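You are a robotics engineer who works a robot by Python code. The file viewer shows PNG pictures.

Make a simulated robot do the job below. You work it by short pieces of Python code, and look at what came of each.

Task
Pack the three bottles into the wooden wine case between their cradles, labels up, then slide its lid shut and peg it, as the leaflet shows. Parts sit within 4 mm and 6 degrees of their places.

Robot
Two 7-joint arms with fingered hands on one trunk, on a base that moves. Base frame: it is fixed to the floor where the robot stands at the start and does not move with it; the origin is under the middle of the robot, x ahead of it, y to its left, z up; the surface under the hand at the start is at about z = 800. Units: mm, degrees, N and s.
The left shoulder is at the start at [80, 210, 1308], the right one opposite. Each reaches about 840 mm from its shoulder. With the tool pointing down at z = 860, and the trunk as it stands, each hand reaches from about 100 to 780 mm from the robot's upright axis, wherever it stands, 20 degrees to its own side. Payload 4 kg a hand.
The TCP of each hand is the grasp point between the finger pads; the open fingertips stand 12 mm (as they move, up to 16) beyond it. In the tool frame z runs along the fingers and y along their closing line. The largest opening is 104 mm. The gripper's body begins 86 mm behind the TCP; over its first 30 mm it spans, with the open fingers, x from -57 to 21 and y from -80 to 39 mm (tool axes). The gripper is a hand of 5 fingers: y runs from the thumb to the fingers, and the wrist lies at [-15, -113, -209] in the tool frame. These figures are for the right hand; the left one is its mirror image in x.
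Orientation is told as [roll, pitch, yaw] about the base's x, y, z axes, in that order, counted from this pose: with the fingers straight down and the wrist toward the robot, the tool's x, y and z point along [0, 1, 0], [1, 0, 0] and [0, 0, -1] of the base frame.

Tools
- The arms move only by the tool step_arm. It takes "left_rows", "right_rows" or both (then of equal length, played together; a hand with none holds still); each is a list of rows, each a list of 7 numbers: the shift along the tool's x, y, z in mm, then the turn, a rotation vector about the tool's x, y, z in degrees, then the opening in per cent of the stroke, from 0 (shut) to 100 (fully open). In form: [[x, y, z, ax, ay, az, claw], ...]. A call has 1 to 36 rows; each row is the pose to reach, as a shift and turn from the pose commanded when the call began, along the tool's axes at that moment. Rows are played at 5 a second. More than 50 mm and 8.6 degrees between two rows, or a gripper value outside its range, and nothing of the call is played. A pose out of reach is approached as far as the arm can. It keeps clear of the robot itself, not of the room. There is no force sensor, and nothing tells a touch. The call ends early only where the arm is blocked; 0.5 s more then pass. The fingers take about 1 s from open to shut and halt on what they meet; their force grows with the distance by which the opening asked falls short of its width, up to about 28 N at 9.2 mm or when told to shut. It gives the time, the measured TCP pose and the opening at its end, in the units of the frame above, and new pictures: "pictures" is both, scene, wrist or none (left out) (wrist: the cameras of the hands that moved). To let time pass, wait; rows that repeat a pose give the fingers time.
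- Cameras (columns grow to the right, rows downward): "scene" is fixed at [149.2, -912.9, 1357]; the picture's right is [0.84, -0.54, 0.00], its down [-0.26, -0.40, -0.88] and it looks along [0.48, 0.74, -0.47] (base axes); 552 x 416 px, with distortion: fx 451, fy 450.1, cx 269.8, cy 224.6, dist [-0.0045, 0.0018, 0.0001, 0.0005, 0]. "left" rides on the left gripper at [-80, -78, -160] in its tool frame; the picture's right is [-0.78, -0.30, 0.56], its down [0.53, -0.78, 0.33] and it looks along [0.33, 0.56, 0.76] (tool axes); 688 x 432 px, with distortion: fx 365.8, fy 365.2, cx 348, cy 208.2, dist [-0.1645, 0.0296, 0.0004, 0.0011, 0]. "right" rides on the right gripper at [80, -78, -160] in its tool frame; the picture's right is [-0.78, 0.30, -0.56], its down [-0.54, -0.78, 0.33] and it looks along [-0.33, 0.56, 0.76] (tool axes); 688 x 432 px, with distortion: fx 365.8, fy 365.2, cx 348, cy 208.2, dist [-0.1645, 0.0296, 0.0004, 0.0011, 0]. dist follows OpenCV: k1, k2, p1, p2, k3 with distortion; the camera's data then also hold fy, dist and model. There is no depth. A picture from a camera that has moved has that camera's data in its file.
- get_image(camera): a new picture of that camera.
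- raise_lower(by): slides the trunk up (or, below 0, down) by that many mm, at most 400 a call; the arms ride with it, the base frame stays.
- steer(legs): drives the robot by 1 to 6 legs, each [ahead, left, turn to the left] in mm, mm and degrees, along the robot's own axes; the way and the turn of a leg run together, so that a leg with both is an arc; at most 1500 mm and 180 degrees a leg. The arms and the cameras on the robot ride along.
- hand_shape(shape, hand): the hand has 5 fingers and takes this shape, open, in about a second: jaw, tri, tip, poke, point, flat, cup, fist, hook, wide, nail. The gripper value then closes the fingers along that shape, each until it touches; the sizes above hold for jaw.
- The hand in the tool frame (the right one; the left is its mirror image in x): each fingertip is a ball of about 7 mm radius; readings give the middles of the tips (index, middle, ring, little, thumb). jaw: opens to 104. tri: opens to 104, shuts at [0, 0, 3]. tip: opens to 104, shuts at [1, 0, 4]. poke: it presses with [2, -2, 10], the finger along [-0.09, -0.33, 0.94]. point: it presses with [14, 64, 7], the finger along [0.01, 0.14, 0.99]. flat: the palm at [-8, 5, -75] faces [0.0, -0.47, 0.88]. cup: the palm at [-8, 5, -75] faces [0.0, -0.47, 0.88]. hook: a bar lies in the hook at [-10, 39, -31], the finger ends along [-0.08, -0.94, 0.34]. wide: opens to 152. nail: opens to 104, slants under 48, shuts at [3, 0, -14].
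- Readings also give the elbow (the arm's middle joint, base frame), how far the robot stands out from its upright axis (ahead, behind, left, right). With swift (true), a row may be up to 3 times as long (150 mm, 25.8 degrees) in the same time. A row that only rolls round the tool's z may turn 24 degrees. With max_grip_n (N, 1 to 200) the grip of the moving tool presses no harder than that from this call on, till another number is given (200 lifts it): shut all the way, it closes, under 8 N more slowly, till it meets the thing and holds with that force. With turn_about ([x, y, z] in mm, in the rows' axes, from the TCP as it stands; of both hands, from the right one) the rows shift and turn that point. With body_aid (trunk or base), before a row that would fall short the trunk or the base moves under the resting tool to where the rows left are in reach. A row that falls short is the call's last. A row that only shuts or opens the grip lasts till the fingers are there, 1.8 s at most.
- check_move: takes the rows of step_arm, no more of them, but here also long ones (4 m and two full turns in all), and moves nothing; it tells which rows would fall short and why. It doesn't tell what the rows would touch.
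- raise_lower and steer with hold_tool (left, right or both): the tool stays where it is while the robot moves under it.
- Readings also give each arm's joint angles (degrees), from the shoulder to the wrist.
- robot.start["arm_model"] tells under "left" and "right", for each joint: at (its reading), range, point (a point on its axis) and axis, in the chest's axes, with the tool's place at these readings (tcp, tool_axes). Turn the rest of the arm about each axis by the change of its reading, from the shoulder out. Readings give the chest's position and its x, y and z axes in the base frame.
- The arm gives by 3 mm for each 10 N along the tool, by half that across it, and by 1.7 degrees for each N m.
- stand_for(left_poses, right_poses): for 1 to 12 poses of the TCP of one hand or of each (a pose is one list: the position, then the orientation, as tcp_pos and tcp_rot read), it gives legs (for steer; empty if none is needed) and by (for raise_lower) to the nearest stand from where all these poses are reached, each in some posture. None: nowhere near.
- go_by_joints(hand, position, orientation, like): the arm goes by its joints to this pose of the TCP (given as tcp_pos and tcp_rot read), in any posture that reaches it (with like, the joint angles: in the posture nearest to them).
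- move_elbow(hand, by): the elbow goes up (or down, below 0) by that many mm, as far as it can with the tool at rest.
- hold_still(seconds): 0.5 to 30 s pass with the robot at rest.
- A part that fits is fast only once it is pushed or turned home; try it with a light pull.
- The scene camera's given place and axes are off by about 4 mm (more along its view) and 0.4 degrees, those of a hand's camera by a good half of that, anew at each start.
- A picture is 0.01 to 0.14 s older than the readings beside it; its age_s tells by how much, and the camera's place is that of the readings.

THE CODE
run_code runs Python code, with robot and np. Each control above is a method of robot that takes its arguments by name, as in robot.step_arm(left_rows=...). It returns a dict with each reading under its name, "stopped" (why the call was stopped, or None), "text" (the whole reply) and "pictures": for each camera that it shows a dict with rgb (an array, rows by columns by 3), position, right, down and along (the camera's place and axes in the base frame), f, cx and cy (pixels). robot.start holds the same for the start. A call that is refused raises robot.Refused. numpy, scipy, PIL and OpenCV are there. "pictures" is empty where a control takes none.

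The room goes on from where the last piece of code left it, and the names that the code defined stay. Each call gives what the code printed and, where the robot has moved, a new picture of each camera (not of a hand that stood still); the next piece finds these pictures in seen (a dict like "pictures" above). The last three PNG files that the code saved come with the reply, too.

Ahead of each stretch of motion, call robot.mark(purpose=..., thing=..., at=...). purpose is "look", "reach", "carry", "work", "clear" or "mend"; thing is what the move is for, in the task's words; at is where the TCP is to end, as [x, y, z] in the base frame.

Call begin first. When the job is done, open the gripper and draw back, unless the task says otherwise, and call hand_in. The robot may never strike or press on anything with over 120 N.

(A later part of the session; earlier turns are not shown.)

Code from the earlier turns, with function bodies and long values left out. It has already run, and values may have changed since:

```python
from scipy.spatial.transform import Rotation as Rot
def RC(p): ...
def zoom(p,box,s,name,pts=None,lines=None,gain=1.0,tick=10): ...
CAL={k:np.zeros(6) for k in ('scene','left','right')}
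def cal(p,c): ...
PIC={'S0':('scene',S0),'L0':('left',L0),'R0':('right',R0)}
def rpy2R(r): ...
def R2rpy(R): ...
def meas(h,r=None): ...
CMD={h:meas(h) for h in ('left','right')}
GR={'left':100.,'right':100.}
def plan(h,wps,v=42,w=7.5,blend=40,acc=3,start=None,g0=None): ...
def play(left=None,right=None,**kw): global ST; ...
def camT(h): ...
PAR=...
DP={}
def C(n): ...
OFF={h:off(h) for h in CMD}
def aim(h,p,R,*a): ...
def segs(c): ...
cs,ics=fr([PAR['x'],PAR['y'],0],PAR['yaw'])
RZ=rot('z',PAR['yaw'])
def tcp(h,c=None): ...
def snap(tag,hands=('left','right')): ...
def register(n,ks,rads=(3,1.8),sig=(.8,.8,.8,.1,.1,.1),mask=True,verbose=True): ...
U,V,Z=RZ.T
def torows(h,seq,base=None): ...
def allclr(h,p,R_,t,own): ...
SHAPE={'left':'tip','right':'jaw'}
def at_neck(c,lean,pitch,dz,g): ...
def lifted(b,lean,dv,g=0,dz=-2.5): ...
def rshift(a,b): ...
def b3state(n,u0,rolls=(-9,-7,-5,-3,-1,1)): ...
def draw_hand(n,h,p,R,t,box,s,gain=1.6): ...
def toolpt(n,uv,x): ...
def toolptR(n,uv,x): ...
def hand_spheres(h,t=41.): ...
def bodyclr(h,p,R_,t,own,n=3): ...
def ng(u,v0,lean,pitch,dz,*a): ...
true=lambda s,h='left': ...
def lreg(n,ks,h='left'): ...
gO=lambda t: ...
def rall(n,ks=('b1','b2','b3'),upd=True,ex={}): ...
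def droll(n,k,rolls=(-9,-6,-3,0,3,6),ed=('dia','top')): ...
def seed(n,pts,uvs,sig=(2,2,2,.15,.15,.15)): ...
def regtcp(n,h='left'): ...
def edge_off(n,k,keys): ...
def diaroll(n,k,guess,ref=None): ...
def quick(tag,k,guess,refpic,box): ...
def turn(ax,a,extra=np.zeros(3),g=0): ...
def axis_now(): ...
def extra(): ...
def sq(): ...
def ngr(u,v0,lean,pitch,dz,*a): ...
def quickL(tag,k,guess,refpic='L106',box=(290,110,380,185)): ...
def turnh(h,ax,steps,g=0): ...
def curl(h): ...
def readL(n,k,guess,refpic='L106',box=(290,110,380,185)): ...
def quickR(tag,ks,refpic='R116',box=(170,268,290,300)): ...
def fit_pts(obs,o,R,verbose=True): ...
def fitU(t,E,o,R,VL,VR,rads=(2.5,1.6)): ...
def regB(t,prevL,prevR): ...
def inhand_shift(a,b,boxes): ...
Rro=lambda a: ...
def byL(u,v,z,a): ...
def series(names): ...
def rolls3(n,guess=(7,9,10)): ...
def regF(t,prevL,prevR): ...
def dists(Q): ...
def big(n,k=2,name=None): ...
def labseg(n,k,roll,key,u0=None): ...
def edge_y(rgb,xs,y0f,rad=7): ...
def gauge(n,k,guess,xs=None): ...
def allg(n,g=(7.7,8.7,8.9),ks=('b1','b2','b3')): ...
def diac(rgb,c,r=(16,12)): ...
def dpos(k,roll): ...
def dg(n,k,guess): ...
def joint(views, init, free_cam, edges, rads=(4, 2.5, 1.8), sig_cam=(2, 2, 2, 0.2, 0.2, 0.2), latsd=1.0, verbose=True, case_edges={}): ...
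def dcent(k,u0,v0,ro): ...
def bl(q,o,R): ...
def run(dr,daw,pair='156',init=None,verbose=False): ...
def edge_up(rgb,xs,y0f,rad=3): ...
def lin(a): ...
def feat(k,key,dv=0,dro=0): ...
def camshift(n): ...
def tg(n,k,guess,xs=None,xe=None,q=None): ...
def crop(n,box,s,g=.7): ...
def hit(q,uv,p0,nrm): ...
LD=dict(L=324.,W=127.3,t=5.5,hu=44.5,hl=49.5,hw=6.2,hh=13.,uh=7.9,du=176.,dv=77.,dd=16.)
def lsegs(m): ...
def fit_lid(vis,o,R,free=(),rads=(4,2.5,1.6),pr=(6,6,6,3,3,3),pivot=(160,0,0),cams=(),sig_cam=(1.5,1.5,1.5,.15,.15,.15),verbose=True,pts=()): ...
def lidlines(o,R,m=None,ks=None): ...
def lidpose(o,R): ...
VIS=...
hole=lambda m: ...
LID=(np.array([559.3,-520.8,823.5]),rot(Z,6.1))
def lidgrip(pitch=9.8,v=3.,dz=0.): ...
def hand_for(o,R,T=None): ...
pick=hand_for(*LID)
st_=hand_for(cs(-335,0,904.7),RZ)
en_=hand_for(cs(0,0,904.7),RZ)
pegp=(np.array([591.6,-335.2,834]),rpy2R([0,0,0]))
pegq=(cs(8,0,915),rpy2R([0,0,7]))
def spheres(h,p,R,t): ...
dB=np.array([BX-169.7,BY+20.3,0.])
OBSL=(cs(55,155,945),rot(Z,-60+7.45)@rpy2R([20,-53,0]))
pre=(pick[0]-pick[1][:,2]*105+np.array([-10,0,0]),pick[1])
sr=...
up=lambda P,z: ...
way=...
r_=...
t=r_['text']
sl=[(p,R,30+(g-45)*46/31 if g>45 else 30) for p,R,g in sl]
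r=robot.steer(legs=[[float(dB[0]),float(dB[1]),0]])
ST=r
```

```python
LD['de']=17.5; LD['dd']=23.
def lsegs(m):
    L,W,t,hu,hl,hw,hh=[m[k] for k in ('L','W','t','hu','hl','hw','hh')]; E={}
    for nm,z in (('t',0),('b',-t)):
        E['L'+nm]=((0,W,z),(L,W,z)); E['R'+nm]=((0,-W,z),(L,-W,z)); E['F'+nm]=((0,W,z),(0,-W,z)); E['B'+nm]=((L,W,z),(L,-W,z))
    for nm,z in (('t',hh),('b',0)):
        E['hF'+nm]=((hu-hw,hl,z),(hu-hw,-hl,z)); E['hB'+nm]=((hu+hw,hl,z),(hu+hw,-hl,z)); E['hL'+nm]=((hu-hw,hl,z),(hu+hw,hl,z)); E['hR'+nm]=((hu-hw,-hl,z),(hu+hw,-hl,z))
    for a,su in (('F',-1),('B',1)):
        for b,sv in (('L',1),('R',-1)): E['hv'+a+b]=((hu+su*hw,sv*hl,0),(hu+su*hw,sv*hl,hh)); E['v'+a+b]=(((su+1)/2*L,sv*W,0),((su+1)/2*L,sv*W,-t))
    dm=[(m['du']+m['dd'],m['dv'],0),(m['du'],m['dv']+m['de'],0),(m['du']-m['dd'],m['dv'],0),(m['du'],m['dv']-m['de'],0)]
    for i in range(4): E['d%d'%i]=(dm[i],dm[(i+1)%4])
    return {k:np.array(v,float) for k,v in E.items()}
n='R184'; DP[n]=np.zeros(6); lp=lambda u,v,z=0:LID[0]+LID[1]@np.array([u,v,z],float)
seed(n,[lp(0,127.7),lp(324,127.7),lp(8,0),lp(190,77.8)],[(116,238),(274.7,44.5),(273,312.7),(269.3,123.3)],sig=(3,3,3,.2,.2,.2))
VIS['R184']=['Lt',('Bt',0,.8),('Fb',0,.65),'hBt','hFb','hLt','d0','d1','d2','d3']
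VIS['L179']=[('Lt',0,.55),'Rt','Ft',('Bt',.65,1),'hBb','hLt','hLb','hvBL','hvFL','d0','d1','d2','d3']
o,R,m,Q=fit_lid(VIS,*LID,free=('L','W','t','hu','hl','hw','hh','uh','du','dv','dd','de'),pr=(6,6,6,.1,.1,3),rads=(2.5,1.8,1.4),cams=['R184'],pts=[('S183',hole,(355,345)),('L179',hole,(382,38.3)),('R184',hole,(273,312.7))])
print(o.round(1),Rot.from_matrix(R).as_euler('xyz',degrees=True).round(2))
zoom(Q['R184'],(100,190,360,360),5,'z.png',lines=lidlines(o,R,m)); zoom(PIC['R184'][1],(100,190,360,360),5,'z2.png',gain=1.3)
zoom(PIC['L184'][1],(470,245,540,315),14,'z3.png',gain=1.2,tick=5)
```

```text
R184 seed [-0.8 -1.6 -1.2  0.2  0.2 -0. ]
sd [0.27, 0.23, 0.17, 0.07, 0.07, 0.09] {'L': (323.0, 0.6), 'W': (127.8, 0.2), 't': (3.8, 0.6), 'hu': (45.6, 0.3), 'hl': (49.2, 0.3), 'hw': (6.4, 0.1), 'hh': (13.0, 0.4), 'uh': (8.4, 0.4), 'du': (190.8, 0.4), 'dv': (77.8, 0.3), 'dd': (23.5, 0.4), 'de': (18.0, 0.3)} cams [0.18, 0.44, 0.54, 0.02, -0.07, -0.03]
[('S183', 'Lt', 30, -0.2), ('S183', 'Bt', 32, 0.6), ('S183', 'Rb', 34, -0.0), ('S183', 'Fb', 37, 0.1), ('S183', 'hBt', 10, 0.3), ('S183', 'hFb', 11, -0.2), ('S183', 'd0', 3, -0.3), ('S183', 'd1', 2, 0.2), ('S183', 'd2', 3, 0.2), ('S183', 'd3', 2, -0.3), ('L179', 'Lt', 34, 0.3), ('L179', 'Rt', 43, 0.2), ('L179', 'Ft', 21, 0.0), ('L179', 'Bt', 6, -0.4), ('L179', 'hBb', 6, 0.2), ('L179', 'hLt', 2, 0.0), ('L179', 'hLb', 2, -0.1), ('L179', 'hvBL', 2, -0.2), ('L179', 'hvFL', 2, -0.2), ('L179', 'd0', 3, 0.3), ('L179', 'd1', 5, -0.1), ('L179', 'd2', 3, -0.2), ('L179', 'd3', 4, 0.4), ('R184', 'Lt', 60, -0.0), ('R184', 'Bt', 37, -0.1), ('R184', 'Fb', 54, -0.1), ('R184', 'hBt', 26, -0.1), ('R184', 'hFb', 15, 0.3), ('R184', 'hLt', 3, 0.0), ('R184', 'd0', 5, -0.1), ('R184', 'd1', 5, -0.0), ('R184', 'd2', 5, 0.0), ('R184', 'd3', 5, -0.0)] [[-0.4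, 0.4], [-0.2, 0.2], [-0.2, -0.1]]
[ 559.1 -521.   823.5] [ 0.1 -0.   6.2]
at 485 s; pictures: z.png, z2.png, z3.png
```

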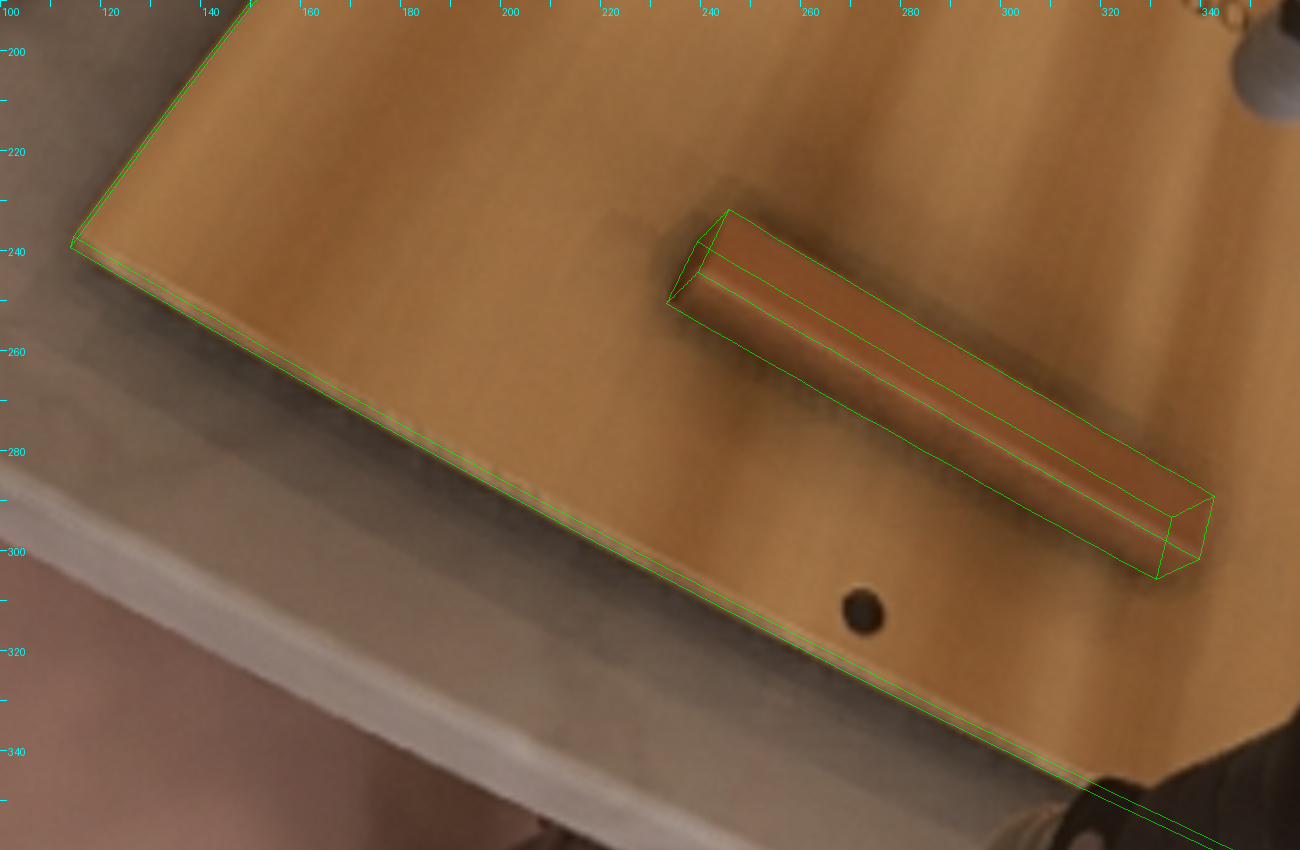

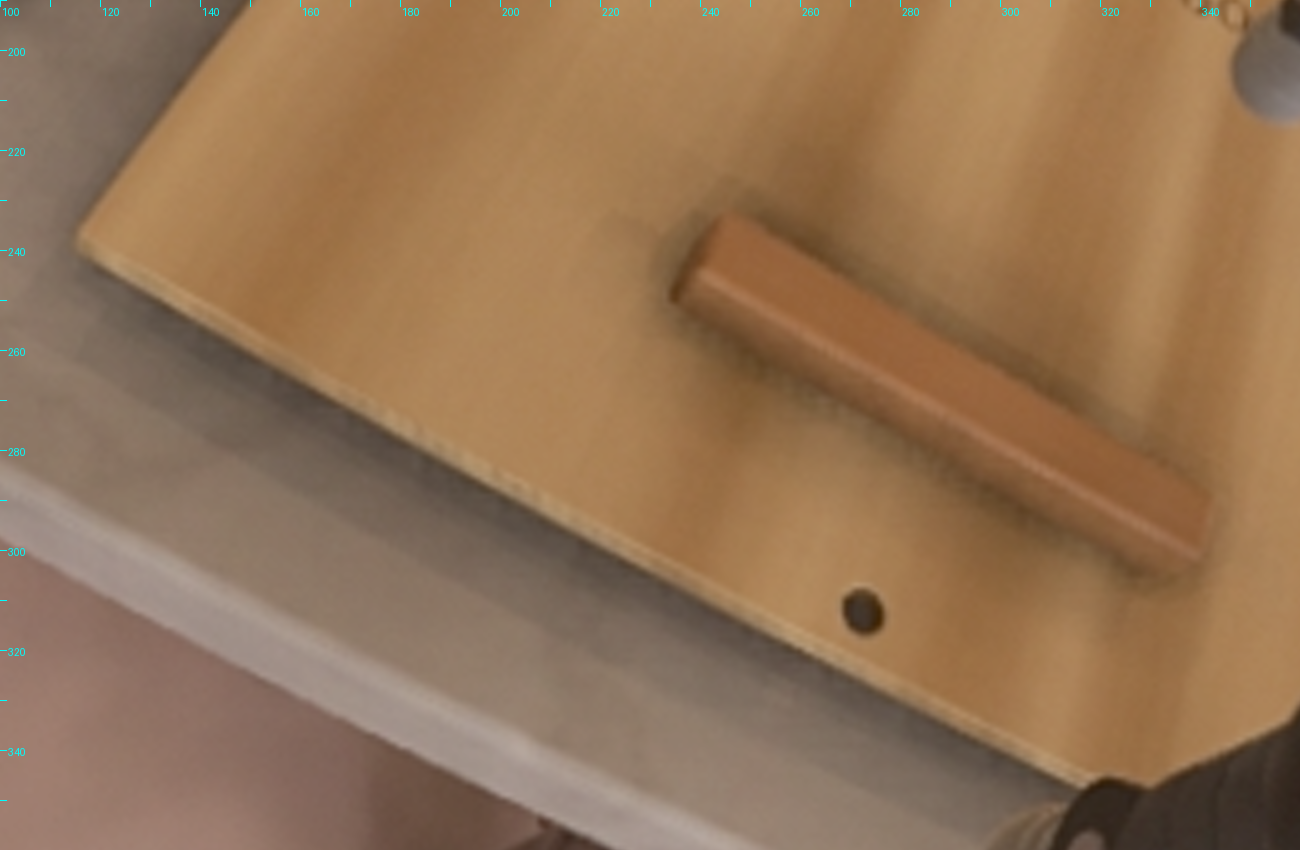

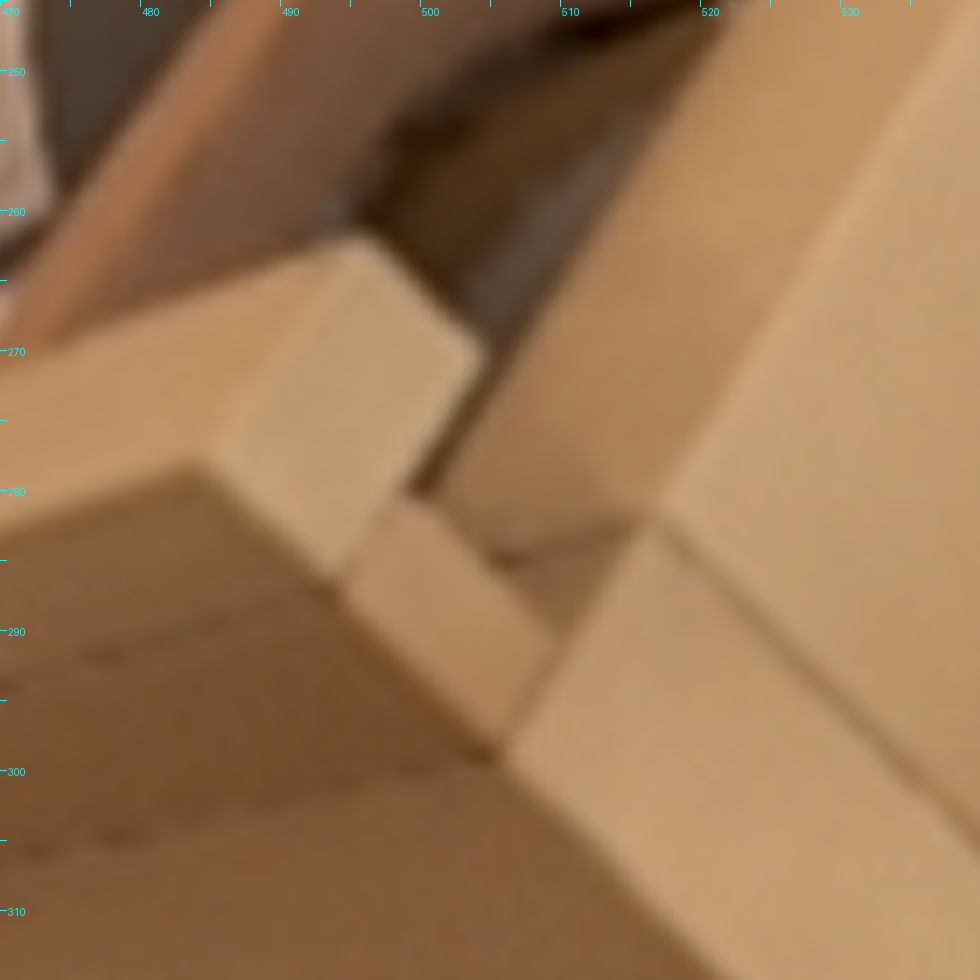

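```python
LD.update({k:float(m[k]) for k in ('W','hu','hl','hw','hh','uh','du','dv','dd','de')}); LD['L']=323.5; LD['t']=5.; LID=(o.copy(),R.copy()); QR184=Q['R184']
n='L184'; DP[n]=np.zeros(6)
seed(n,[cs(0,123.1,911.6),cs(0,133,911.6),cs(7.86,0,898.4),cs(0,-133,911.6),cs(0,133,803.8),cs(340.7,133,803.8)],[(495.6,261.5),(484.3,277.6),(592,140.7),(630,45),(640.5,432),(391.5,385)],sig=(3,3,3,.2,.2,.2))
register(n,['fo',('fi',.02,.98),('vFL',0.02,.85),'bL',('bF',0,.5),('oR',0,.9),('iL',0,.8),('oL',0,.4),('vBL',.05,.45)],rads=(3,2,1.5),mask=False,sig=(3,3,3,.3,.3,.3))
q=C(n); print('cam',ics(q['position']).round(1))
for nm,uv in (('lip top in',(495.6,261.5)),('lip top out',(484.3,277.6)),('lip bot in',(504.6,270)),('lip bot out',(494,286.6)),('gr back top',(499.7,280.3)),('gr back bot',(510,291)),('floor out',(505.5,299)),('floor in',(516.7,281.7))):
    print(nm,ics(hit(q,uv,cs(0,0,0),U)).round(1))
D=segs(PAR); zoom(q,(330,20,688,432),3,'z.png',lines=[np.linspace(*D[k],30) for k in ('oL','iL','oR','iR','fo','fi','vFL','vFR','bF','bL','vBL','oB')])
zoom(PIC[n][1],(605,30,665,80),16,'z2.png',tick=5,gain=1.2)
```

```text
L184 seed [-0.9 -1.8 -1.6 -0.3  0.5 -0.1]
L184 [1.6, -1.07, 1.11, -0.32, 0.56, -0.2] [('fo', 58, 0.3), ('fi', 55, -0.0), ('vFL', 45, -0.0), ('bL', 51, 0.1), ('bF', 29, -0.0), ('oR', 44, 0.3), ('iL', 22, -0.3), ('oL', 27, 0.1), ('vBL', 8, -0.1)]
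cam [-129.9  212.9  957. ]
lip top in [  0.  123.  910.8]
lip top out [ -0.  132.6 910.8]
lip bot in [ -0.  122.8 905.4]
lip bot out [ -0.  132.5 905.2]
gr back top [  0.  128.3 904.7]
gr back bot [ -0.  128.5 898.3]
floor out [ -0.  132.9 898.1]
floor in [ -0.  122.8 898. ]
at 485 s; pictures: z.png, z2.png
```

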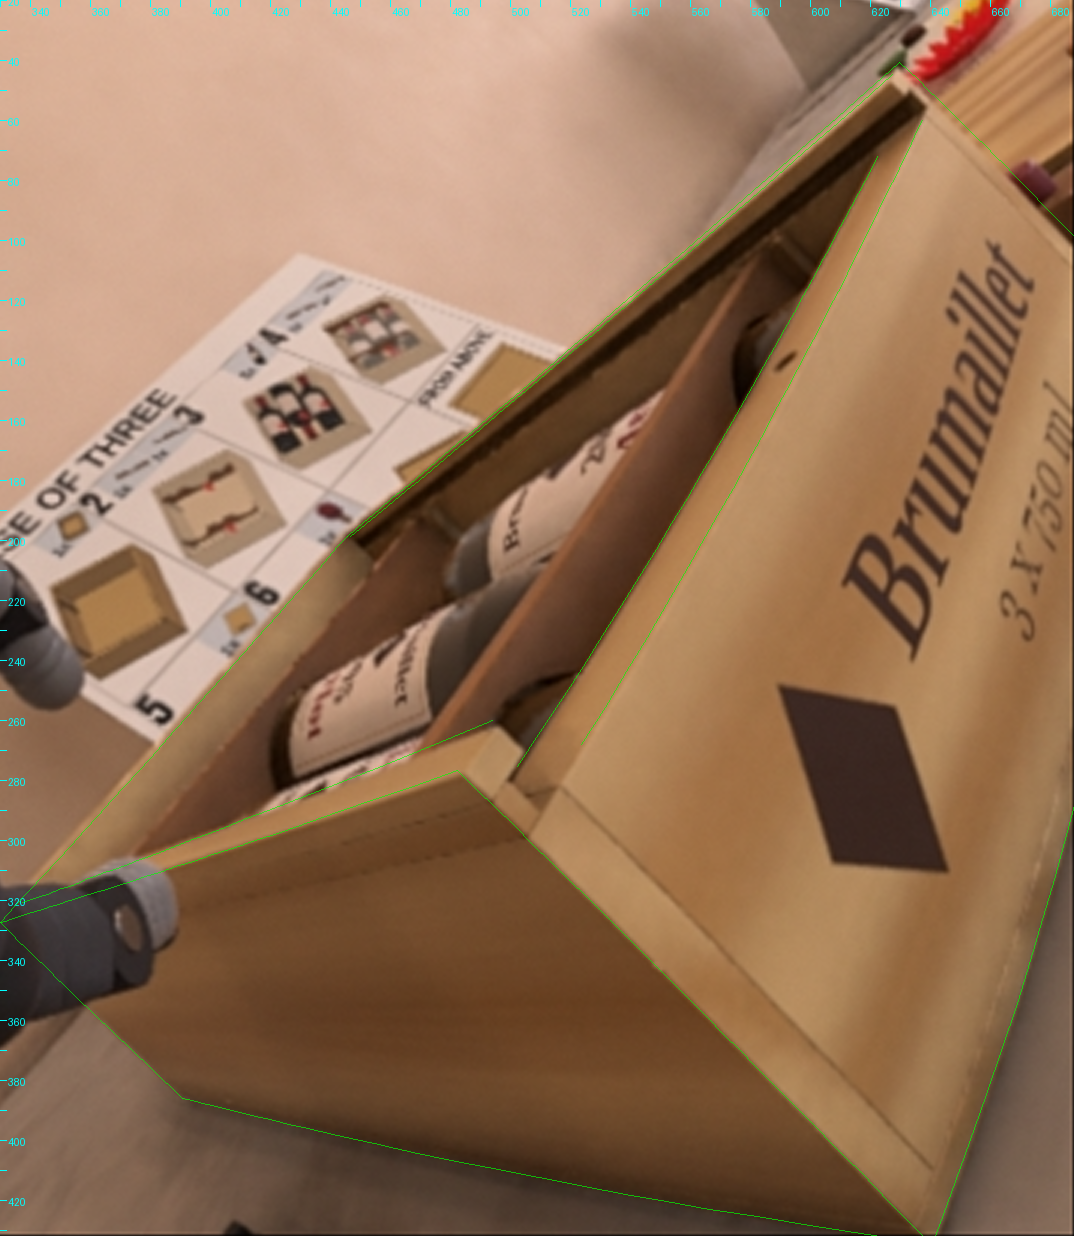

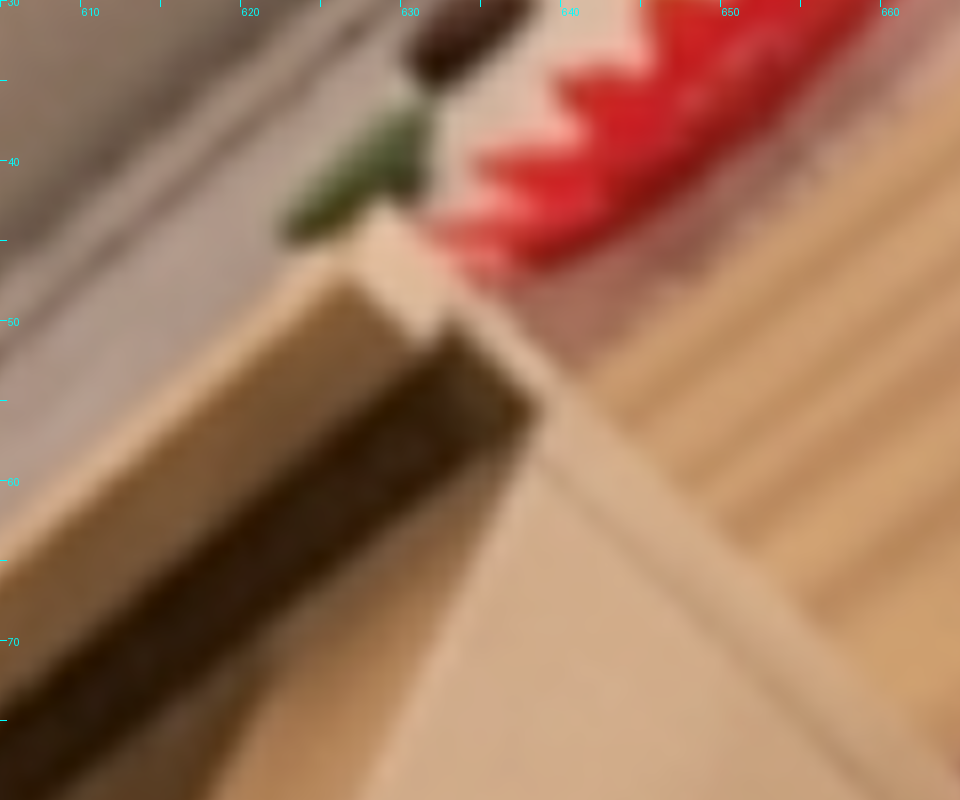

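```python
def tcp_of(q,h):
    t_,Rc_=camT(h); Rr=RC(q).T@Rc_; return q['position']-Rr@t_,Rr
def inlid(p,L_=None):
    L_=L_ or LID; return (np.array(p)-L_[0])@L_[1]
p,R=tcp_of(QR184,'right'); print('true',p.round(1),np.round(R2rpy(R),2),'cmd',CMD['right'][0],np.round(R2rpy(CMD['right'][1]),2),'raw cam tcp',tcp('right')[0].round(1))
print(camT('right')[0],camT('left')[0])
```

```text
true [ 550.9 -511.4  936.7] [-0.1 -9.4  5.9] cmd [ 554.7 -515.1  935.8] [-0.1 -9.7  6.1] raw cam tcp [ 553.  -516.   935.1]
[  81.6  -78.  -159.7] [ -80.   -77.6 -159. ]
at 485 s; pictures: none, as the robot has not moved
```

```python
c=PIC['R184'][1]; F=np.array(ST['right_fingertips'],float); print(F)
p,R=tcp('right',c); q0_=cal(c,CAL['right']); tips=F@R.T+p
circ=lambda q,P,r:P+r*(np.outer(np.cos(np.linspace(0,6.3,40)),np.cross(q['down'],(P-q['position'])/np.linalg.norm(P-q['position'])))+np.outer(np.sin(np.linspace(0,6.3,40)),np.cross(np.cross(q['down'],(P-q['position'])/np.linalg.norm(P-q['position'])),(P-q['position'])/np.linalg.norm(P-q['position']))))
zoom(q0_,(280,170,440,400),5,'z.png',lines=[circ(q0_,P,7) for P in tips],gain=1.8)
# true TCP: the registered camera without its mounting correction
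M=RC(QR184).T@RC(q0_); pt=QR184['position']+M@(p-q0_['position']); Rt=M@R; print(pt.round(1),np.round(R2rpy(Rt),2))
```

```text
[[  5.7  48.2   3.2]
 [-10.9  49.1   4.8]
 [-27.   50.    0. ]
 [-42.8  49.5 -16.2]
 [  1.1 -49.5   3. ]]
[ 552.5 -514.6  935.2] [-0.1 -9.6  6.1]
at 485 s; pictures: z.png
```

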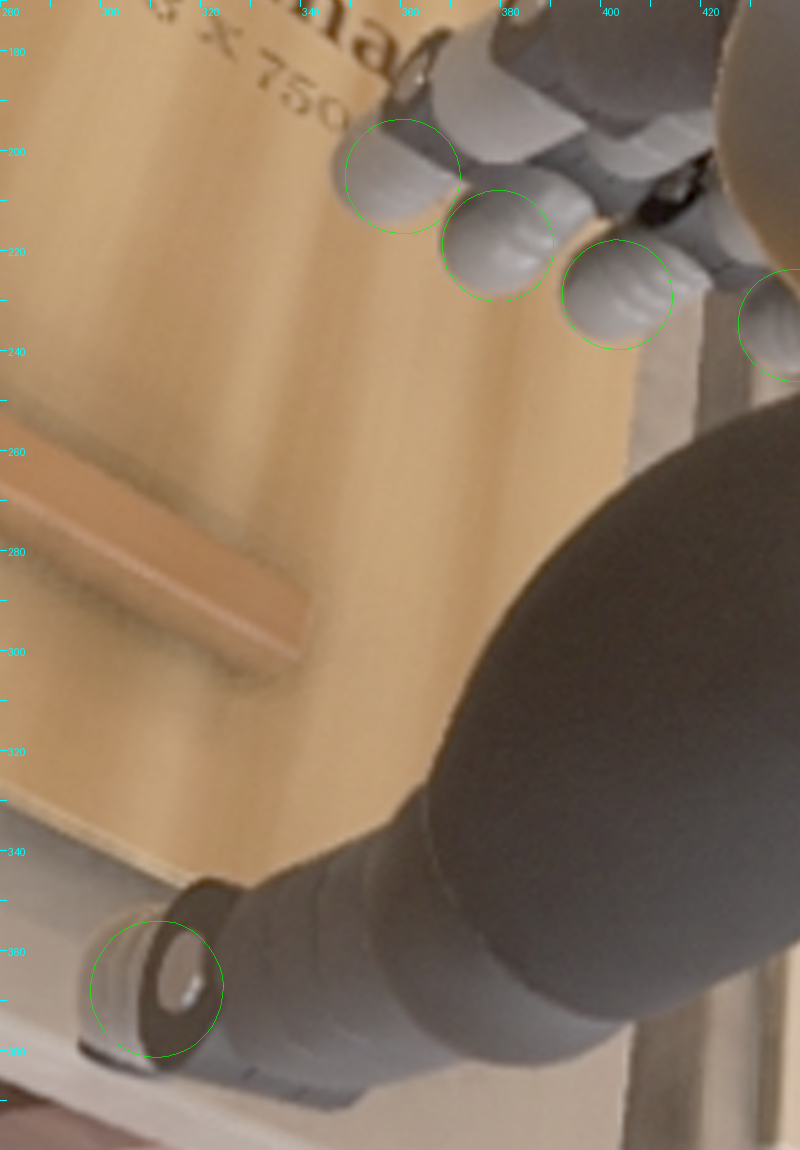

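```python
def truetcp(q,n,h):
    c=PIC[n][1]; p,R=tcp(h,c); q0_=cal(c,CAL[h]); M=RC(q).T@RC(q0_); return q['position']+M@(p-q0_['position']),M@R
OFF['right']=(pt-CMD['right'][0],np.eye(3))
def lidgrip(pitch=9.8,v=3.,dz=0.):
    R=rpy2R([0,-pitch,0]); return np.array([26.,v,2.8])-R[:,2]*(3.5-dz),R
gp,gR=lidgrip(); TL=(-gR.T@gp,gR.T); pick=hand_for(*LID)
robot.mark(purpose='reach',thing='lid',at=list(map(float,pick[0])))
s=plan('right',[aim('right',pick[0]+np.array([-4,0,35]),pick[1],72,30),aim('right',pick[0]+np.array([-1,0,10]),pick[1],72,14),aim('right',*pick,72,7)],v=25,blend=15)
r=play(right=s)
snap('185',('right','scene')); n='R185'; DP[n]=np.zeros(6)
zoom(C(n),(60,0,460,432),3,'z.png',lines=lidlines(*LID)); zoom(PIC['S185'][1],(290,260,430,380),7,'z2.png')
```

```text
t 487.1 stopped None
right [ 584.6 -515.9  830.3] [-0.1 -9.8  6.3] w 75.6 err [-1.7 -0.1 -0.1] [-0.15, -0.0, 0.12] q [ 37.3  46.2 -46.7  34.4  60.  -30.3 -36.3] elb [149.2, -495.8, 1090.4]
at 487 s; pictures: scene, right, z.png, z2.png
```

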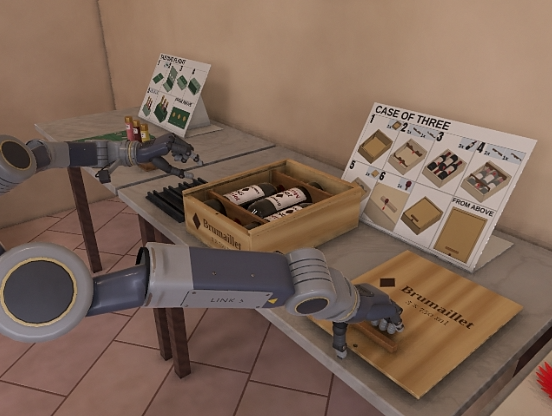

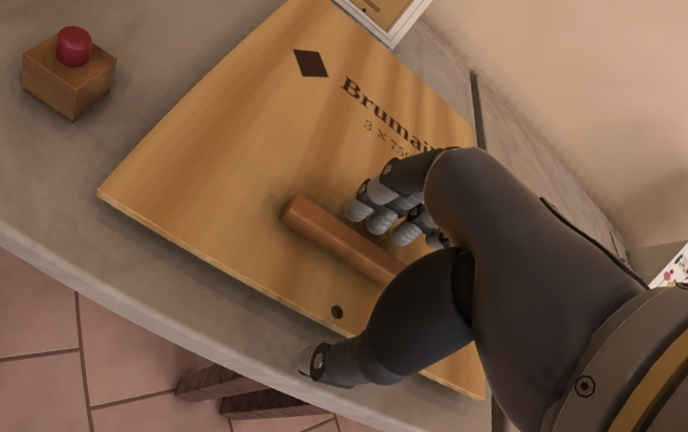

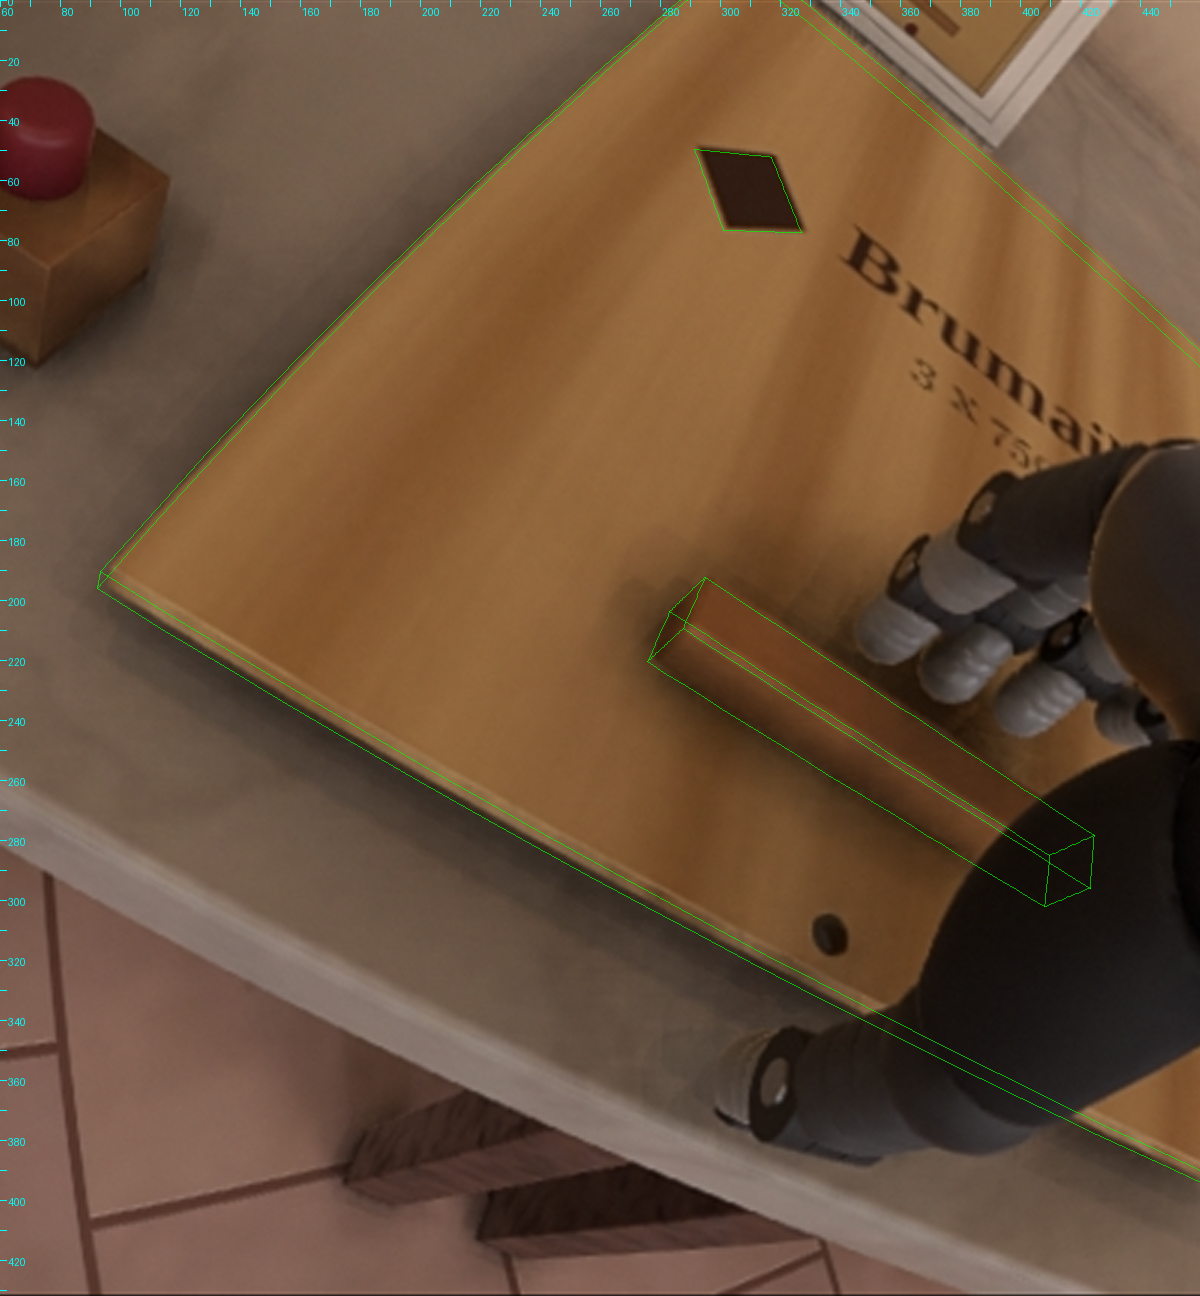

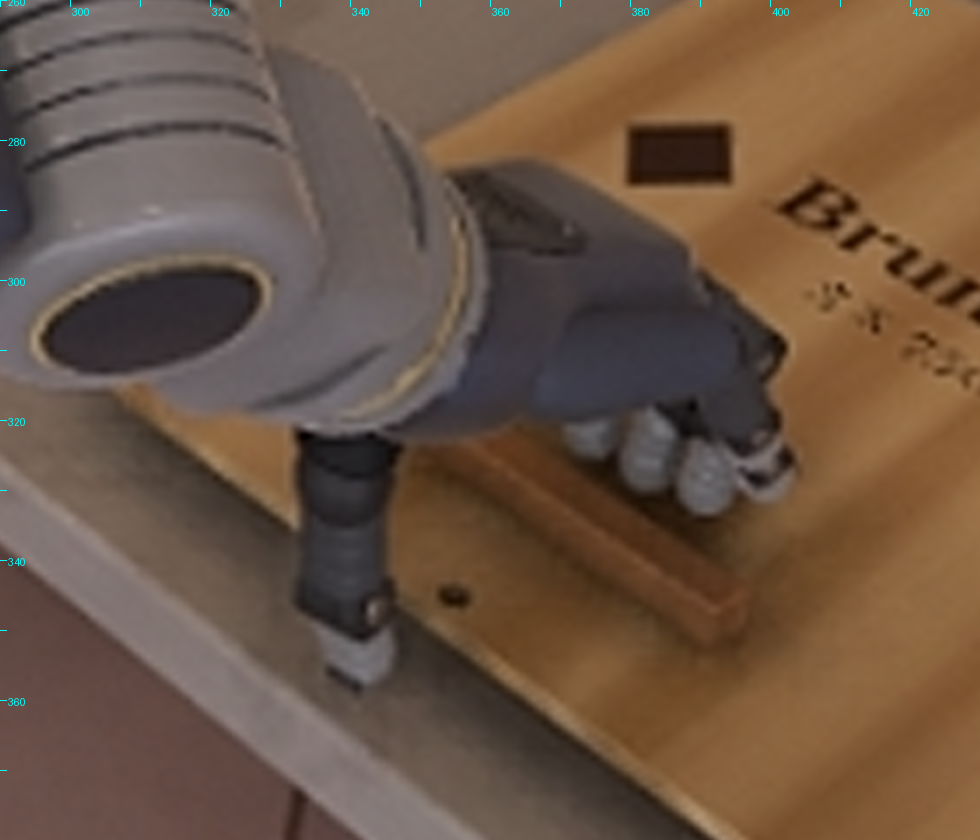

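```python
VR=['Lt',('Bt',0.1,.8),('Fb',0,.5),('hBt',0,.7),('hFb',0,.7),'hLt','d0','d1','d2','d3',('Rt',0,.1),('Fb',.8,1)]
o,R,m,Q=fit_lid({'R185':VR},*LID,free=('t',),rads=(3,2,1.5),pr=(4,4,4,1,1,1),pts=[('R185',hole,(337,312))])
p,Rt=tcp('right',PIC['R185'][1]); F=np.array(ST['right_fingertips'],float)
print('tips in lid',inlid(F@Rt.T+p,(o,R)).round(1).tolist()); print('tool in lid',inlid(p,(o,R)).round(1),gp.round(1),np.round(R2rpy(R.T@Rt),2))
zoom(Q['R185'],(80,170,200,260),10,'z.png',lines=lidlines(o,R,m),gain=1.3)
```

```text
sd [0.19, 0.09, 0.13, 0.07, 0.05, 0.05] {'t': (5.5, 0.3)} cams []
[('R185', 'Lt', 45, -0.1), ('R185', 'Bt', 33, 0.0), ('R185', 'Fb', 60, 0.0), ('R185', 'hBt', 27, -0.3), ('R185', 'hFb', 19, 0.5), ('R185', 'hLt', 4, 0.3), ('R185', 'd0', 6, -0.2), ('R185', 'd1', 7, -0.1), ('R185', 'd2', 6, -0.1), ('R185', 'd3', 6, 0.0), ('R185', 'Rt', 6, -0.0), ('R185', 'Fb', 13, -0.0)] [[-0.4, -1.6]]
tips in lid [[68.1, 8.0, 11.4], [69.7, -8.2, 11.2], [68.7, -25.0, 14.9], [68.1, -40.0, 29.4], [-20.0, 2.3, -2.8]]
tool in lid [24.3  2.8  7.6] [25.4  3.   6.2] [-0.1 -9.7 -0. ]
at 487 s; pictures: z.png
```

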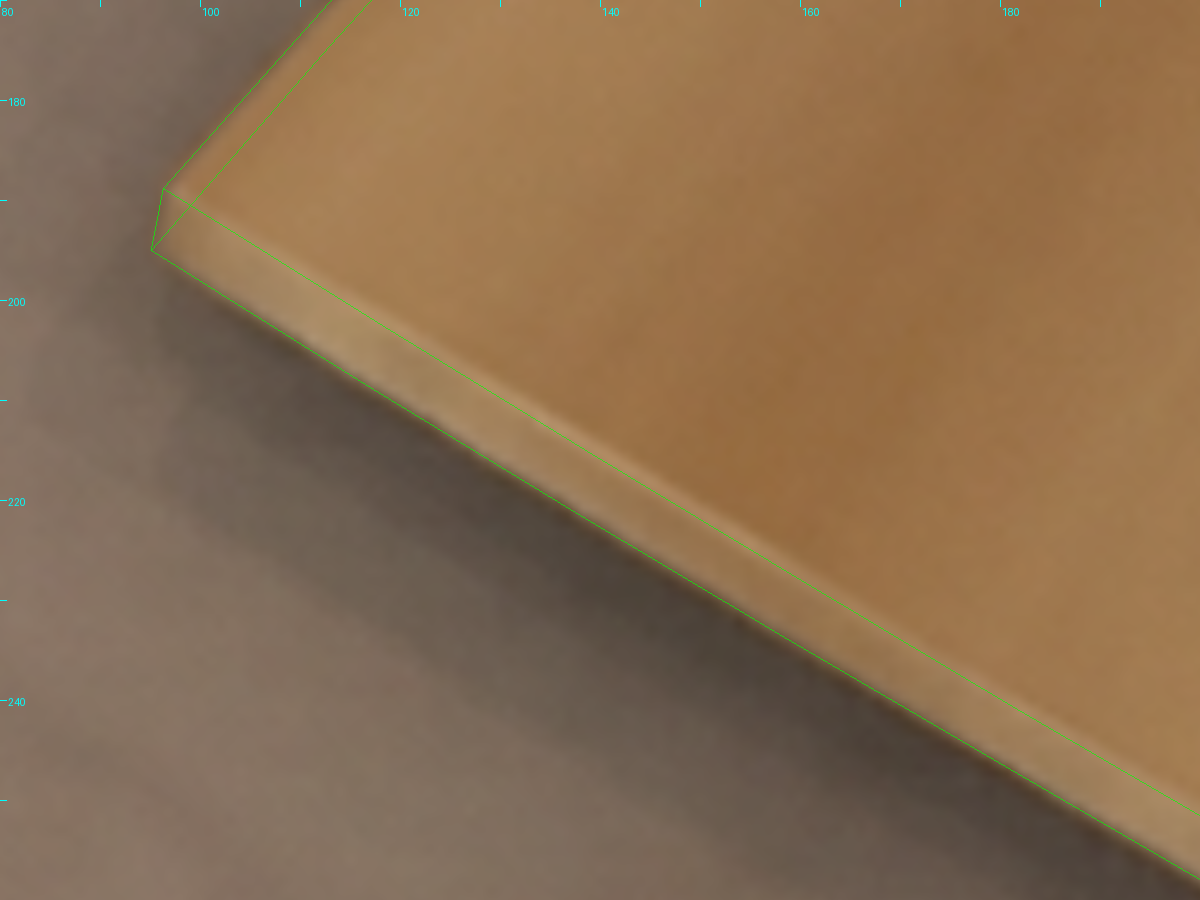

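```python
LD['t']=5.8
p0,R0=CMD['right']; p1=p0+LID[1]@np.array([1.,0,-2.])
r=play(right=[(p1,R0,66)]+[(p1,R0,0)]*5,max_grip_n=200)
def lid_in_hand(n,o,R,edges=None,verbose=False,rads=(5,3,2,1.5)):
    DP[n]=np.zeros(6); o,R,m,Q=fit_lid({n:edges or VR},o,R,rads=rads,pr=(6,6,6,3,3,3),pivot=(26,0,0),verbose=verbose)
    p,Rt=tcp('right',PIC[n][1]); F=np.array(ST['right_fingertips'],float); T=(Rt.T@(o-p),Rt.T@R)
    print('tips in lid',inlid(F@Rt.T+p,(o,R)).round(1).tolist(),'| tool in lid',inlid(p,(o,R)).round(1),np.round(R2rpy(R.T@Rt),2)); return T,(o,R)
snap('186',('right',)); T1,L1=lid_in_hand('R186',o,R,verbose=True); print(Rot.from_matrix(L1[1]).as_euler('xyz',degrees=True).round(2),L1[0].round(1))
zoom(C('R186'),(60,0,500,432),3,'z.png',lines=lidlines(*L1),gain=1.3)
```

```text
t 489.3 stopped None
right [ 586.7 -516.   828.5] [-0.2 -9.8  6.4] w 41.9 err [-0.5 -0.3  0.1] [-0.25, -0.01, 0.2] q [ 36.7  46.5 -46.3  33.2  61.1 -29.9 -37.7] elb [153.0, -494.7, 1090.4]
sd [0.13, 0.1, 0.17, 0.07, 0.05, 0.05] {} cams []
[('R186', 'Lt', 45, -0.0), ('R186', 'Bt', 34, -0.0), ('R186', 'Fb', 57, 0.1), ('R186', 'hBt', 27, -0.5), ('R186', 'hFb', 14, 0.5), ('R186', 'hLt', 3, 0.0), ('R186', 'd0', 6, -0.2), ('R186', 'd1', 7, -0.1), ('R186', 'd2', 6, -0.1), ('R186', 'd3', 6, -0.0), ('R186', 'Rt', 6, -0.1), ('R186', 'Fb', 13, -0.0)] []
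tips in lid [[55.7, 8.2, 7.7], [56.5, -8.0, 7.6], [58.0, -24.2, 12.2], [50.1, -40.2, 23.3], [-4.6, 1.8, -1.4]] | tool in lid [25.7  2.5  6.5] [-0.2 -9.7  0.2]
[ 0.  -0.2  6.2] [ 559.7 -521.4  821. ]
at 489 s; pictures: scene, right, z.png
```

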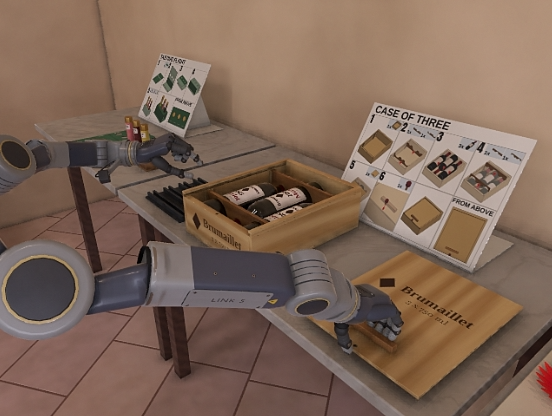

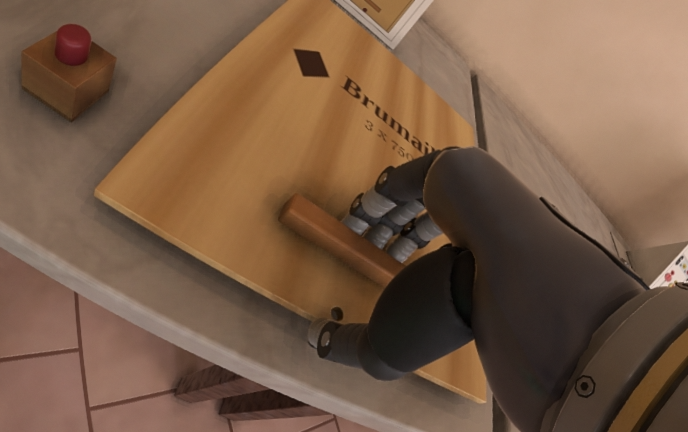

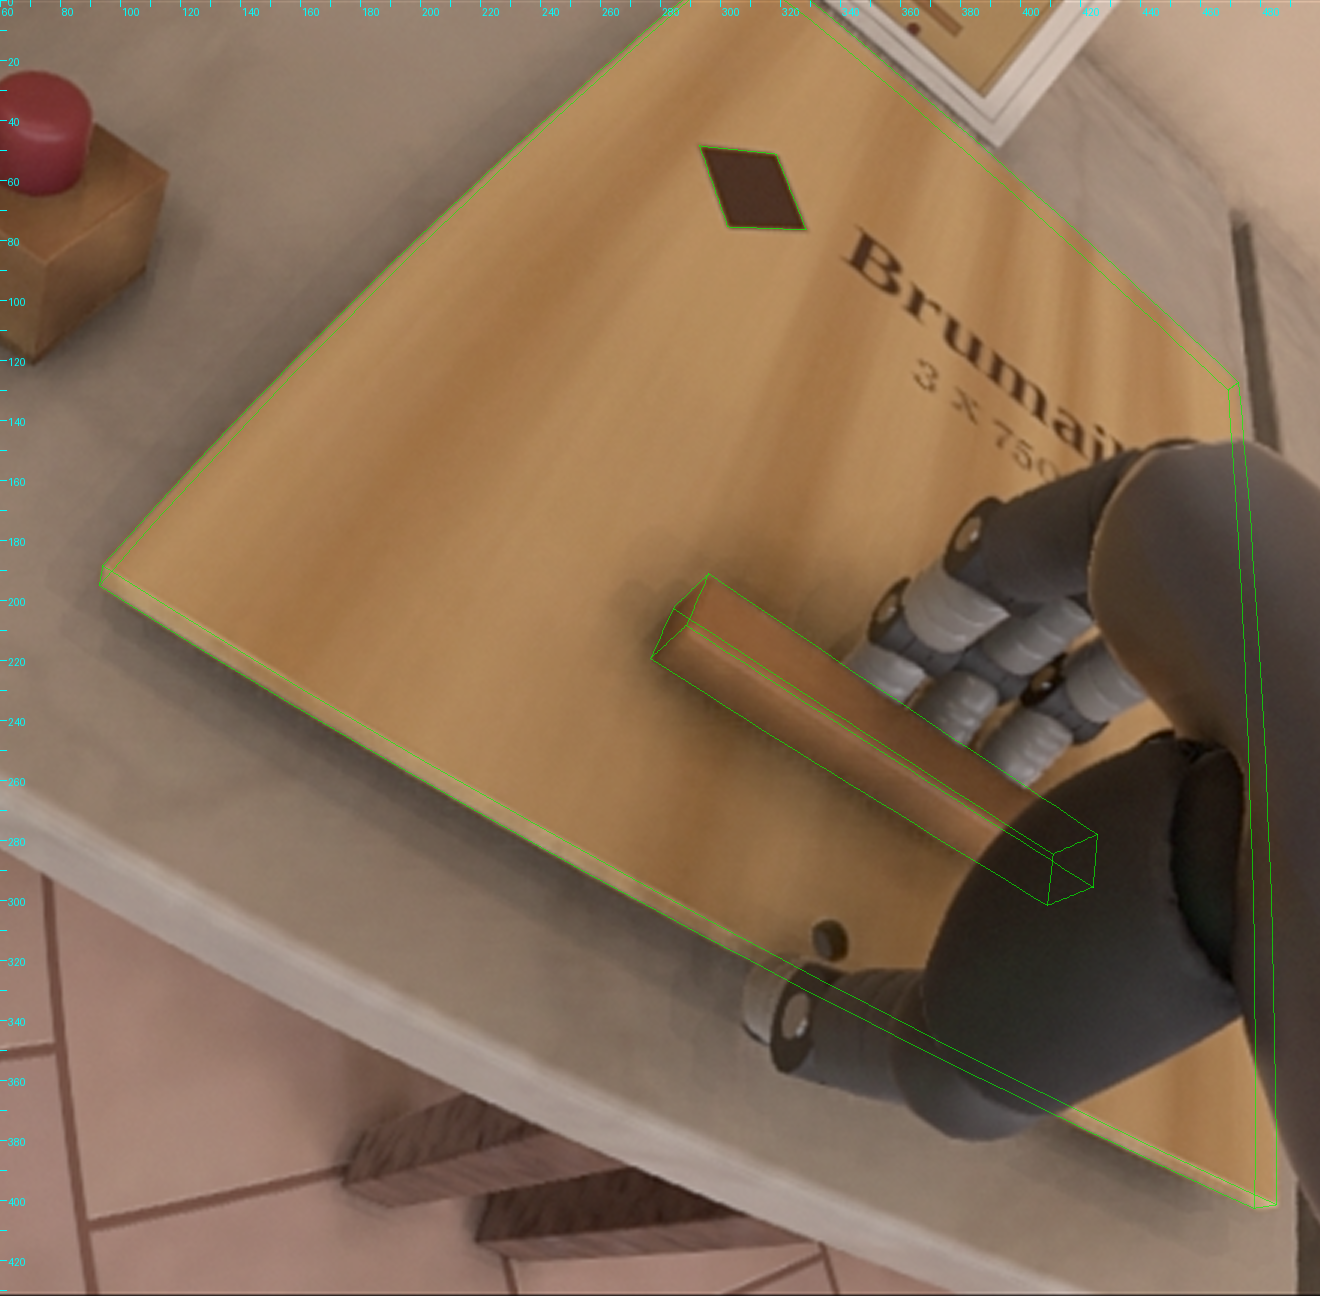

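```python
robot.mark(purpose='carry',thing='lid',at=list(map(float,hand_for(cs(-335,0,904.7),RZ)[0])))
p0,R0=CMD['right']
r=play(right=plan('right',[(p0+Z*10,R0,0,6),(p0+Z*45+np.array([-8,0,0]),R0,0,14)],v=12,blend=8))
snap('187',('right','scene'))
def lid_guess(T,n):
    p,Rt=tcp('right',PIC[n][1]); return p+Rt@T[0],Rt@T[1]
T2,L2=lid_in_hand('R187',*lid_guess(T1,'R187'),verbose=True); print(Rot.from_matrix(L2[1]).as_euler('xyz',degrees=True).round(2),L2[0].round(1))
zoom(C('R187'),(60,0,500,432),3,'z.png',lines=lidlines(*L2),gain=1.3)
```

```text
t 491.1 stopped None
right [ 576.9 -516.3  870.5] [ 0.1 -9.3  6.1] w 41.0 err [-2.3 -0.6 -2.9] [-0.01, 0.51, -0.05] q [ 43.   45.8 -50.2  46.3  52.  -37.2 -25.2] elb [133.6, -514.7, 1091.2]
sd [0.13, 0.1, 0.16, 0.07, 0.05, 0.05] {} cams []
[('R187', 'Lt', 50, -0.0), ('R187', 'Bt', 38, -0.0), ('R187', 'Fb', 57, 0.1), ('R187', 'hBt', 26, -0.5), ('R187', 'hFb', 16, 0.3), ('R187', 'hLt', 3, -0.0), ('R187', 'd0', 6, -0.2), ('R187', 'd1', 6, -0.1), ('R187', 'd2', 6, 0.0), ('R187', 'd3', 6, -0.0), ('R187', 'Rt', 6, -0.1), ('R187', 'Fb', 14, -0.0)] []
tips in lid [[55.6, 8.6, 7.9], [56.5, -7.7, 8.1], [57.7, -23.5, 12.2], [51.2, -40.0, 23.2], [-3.9, 2.1, -1.8]] | tool in lid [25.8  2.1  6.6] [  0.6 -10.5   1.9]
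[-0.8  1.3  4.1] [ 550.5 -520.7  864.2]
at 491 s; pictures: scene, right, z.png
```

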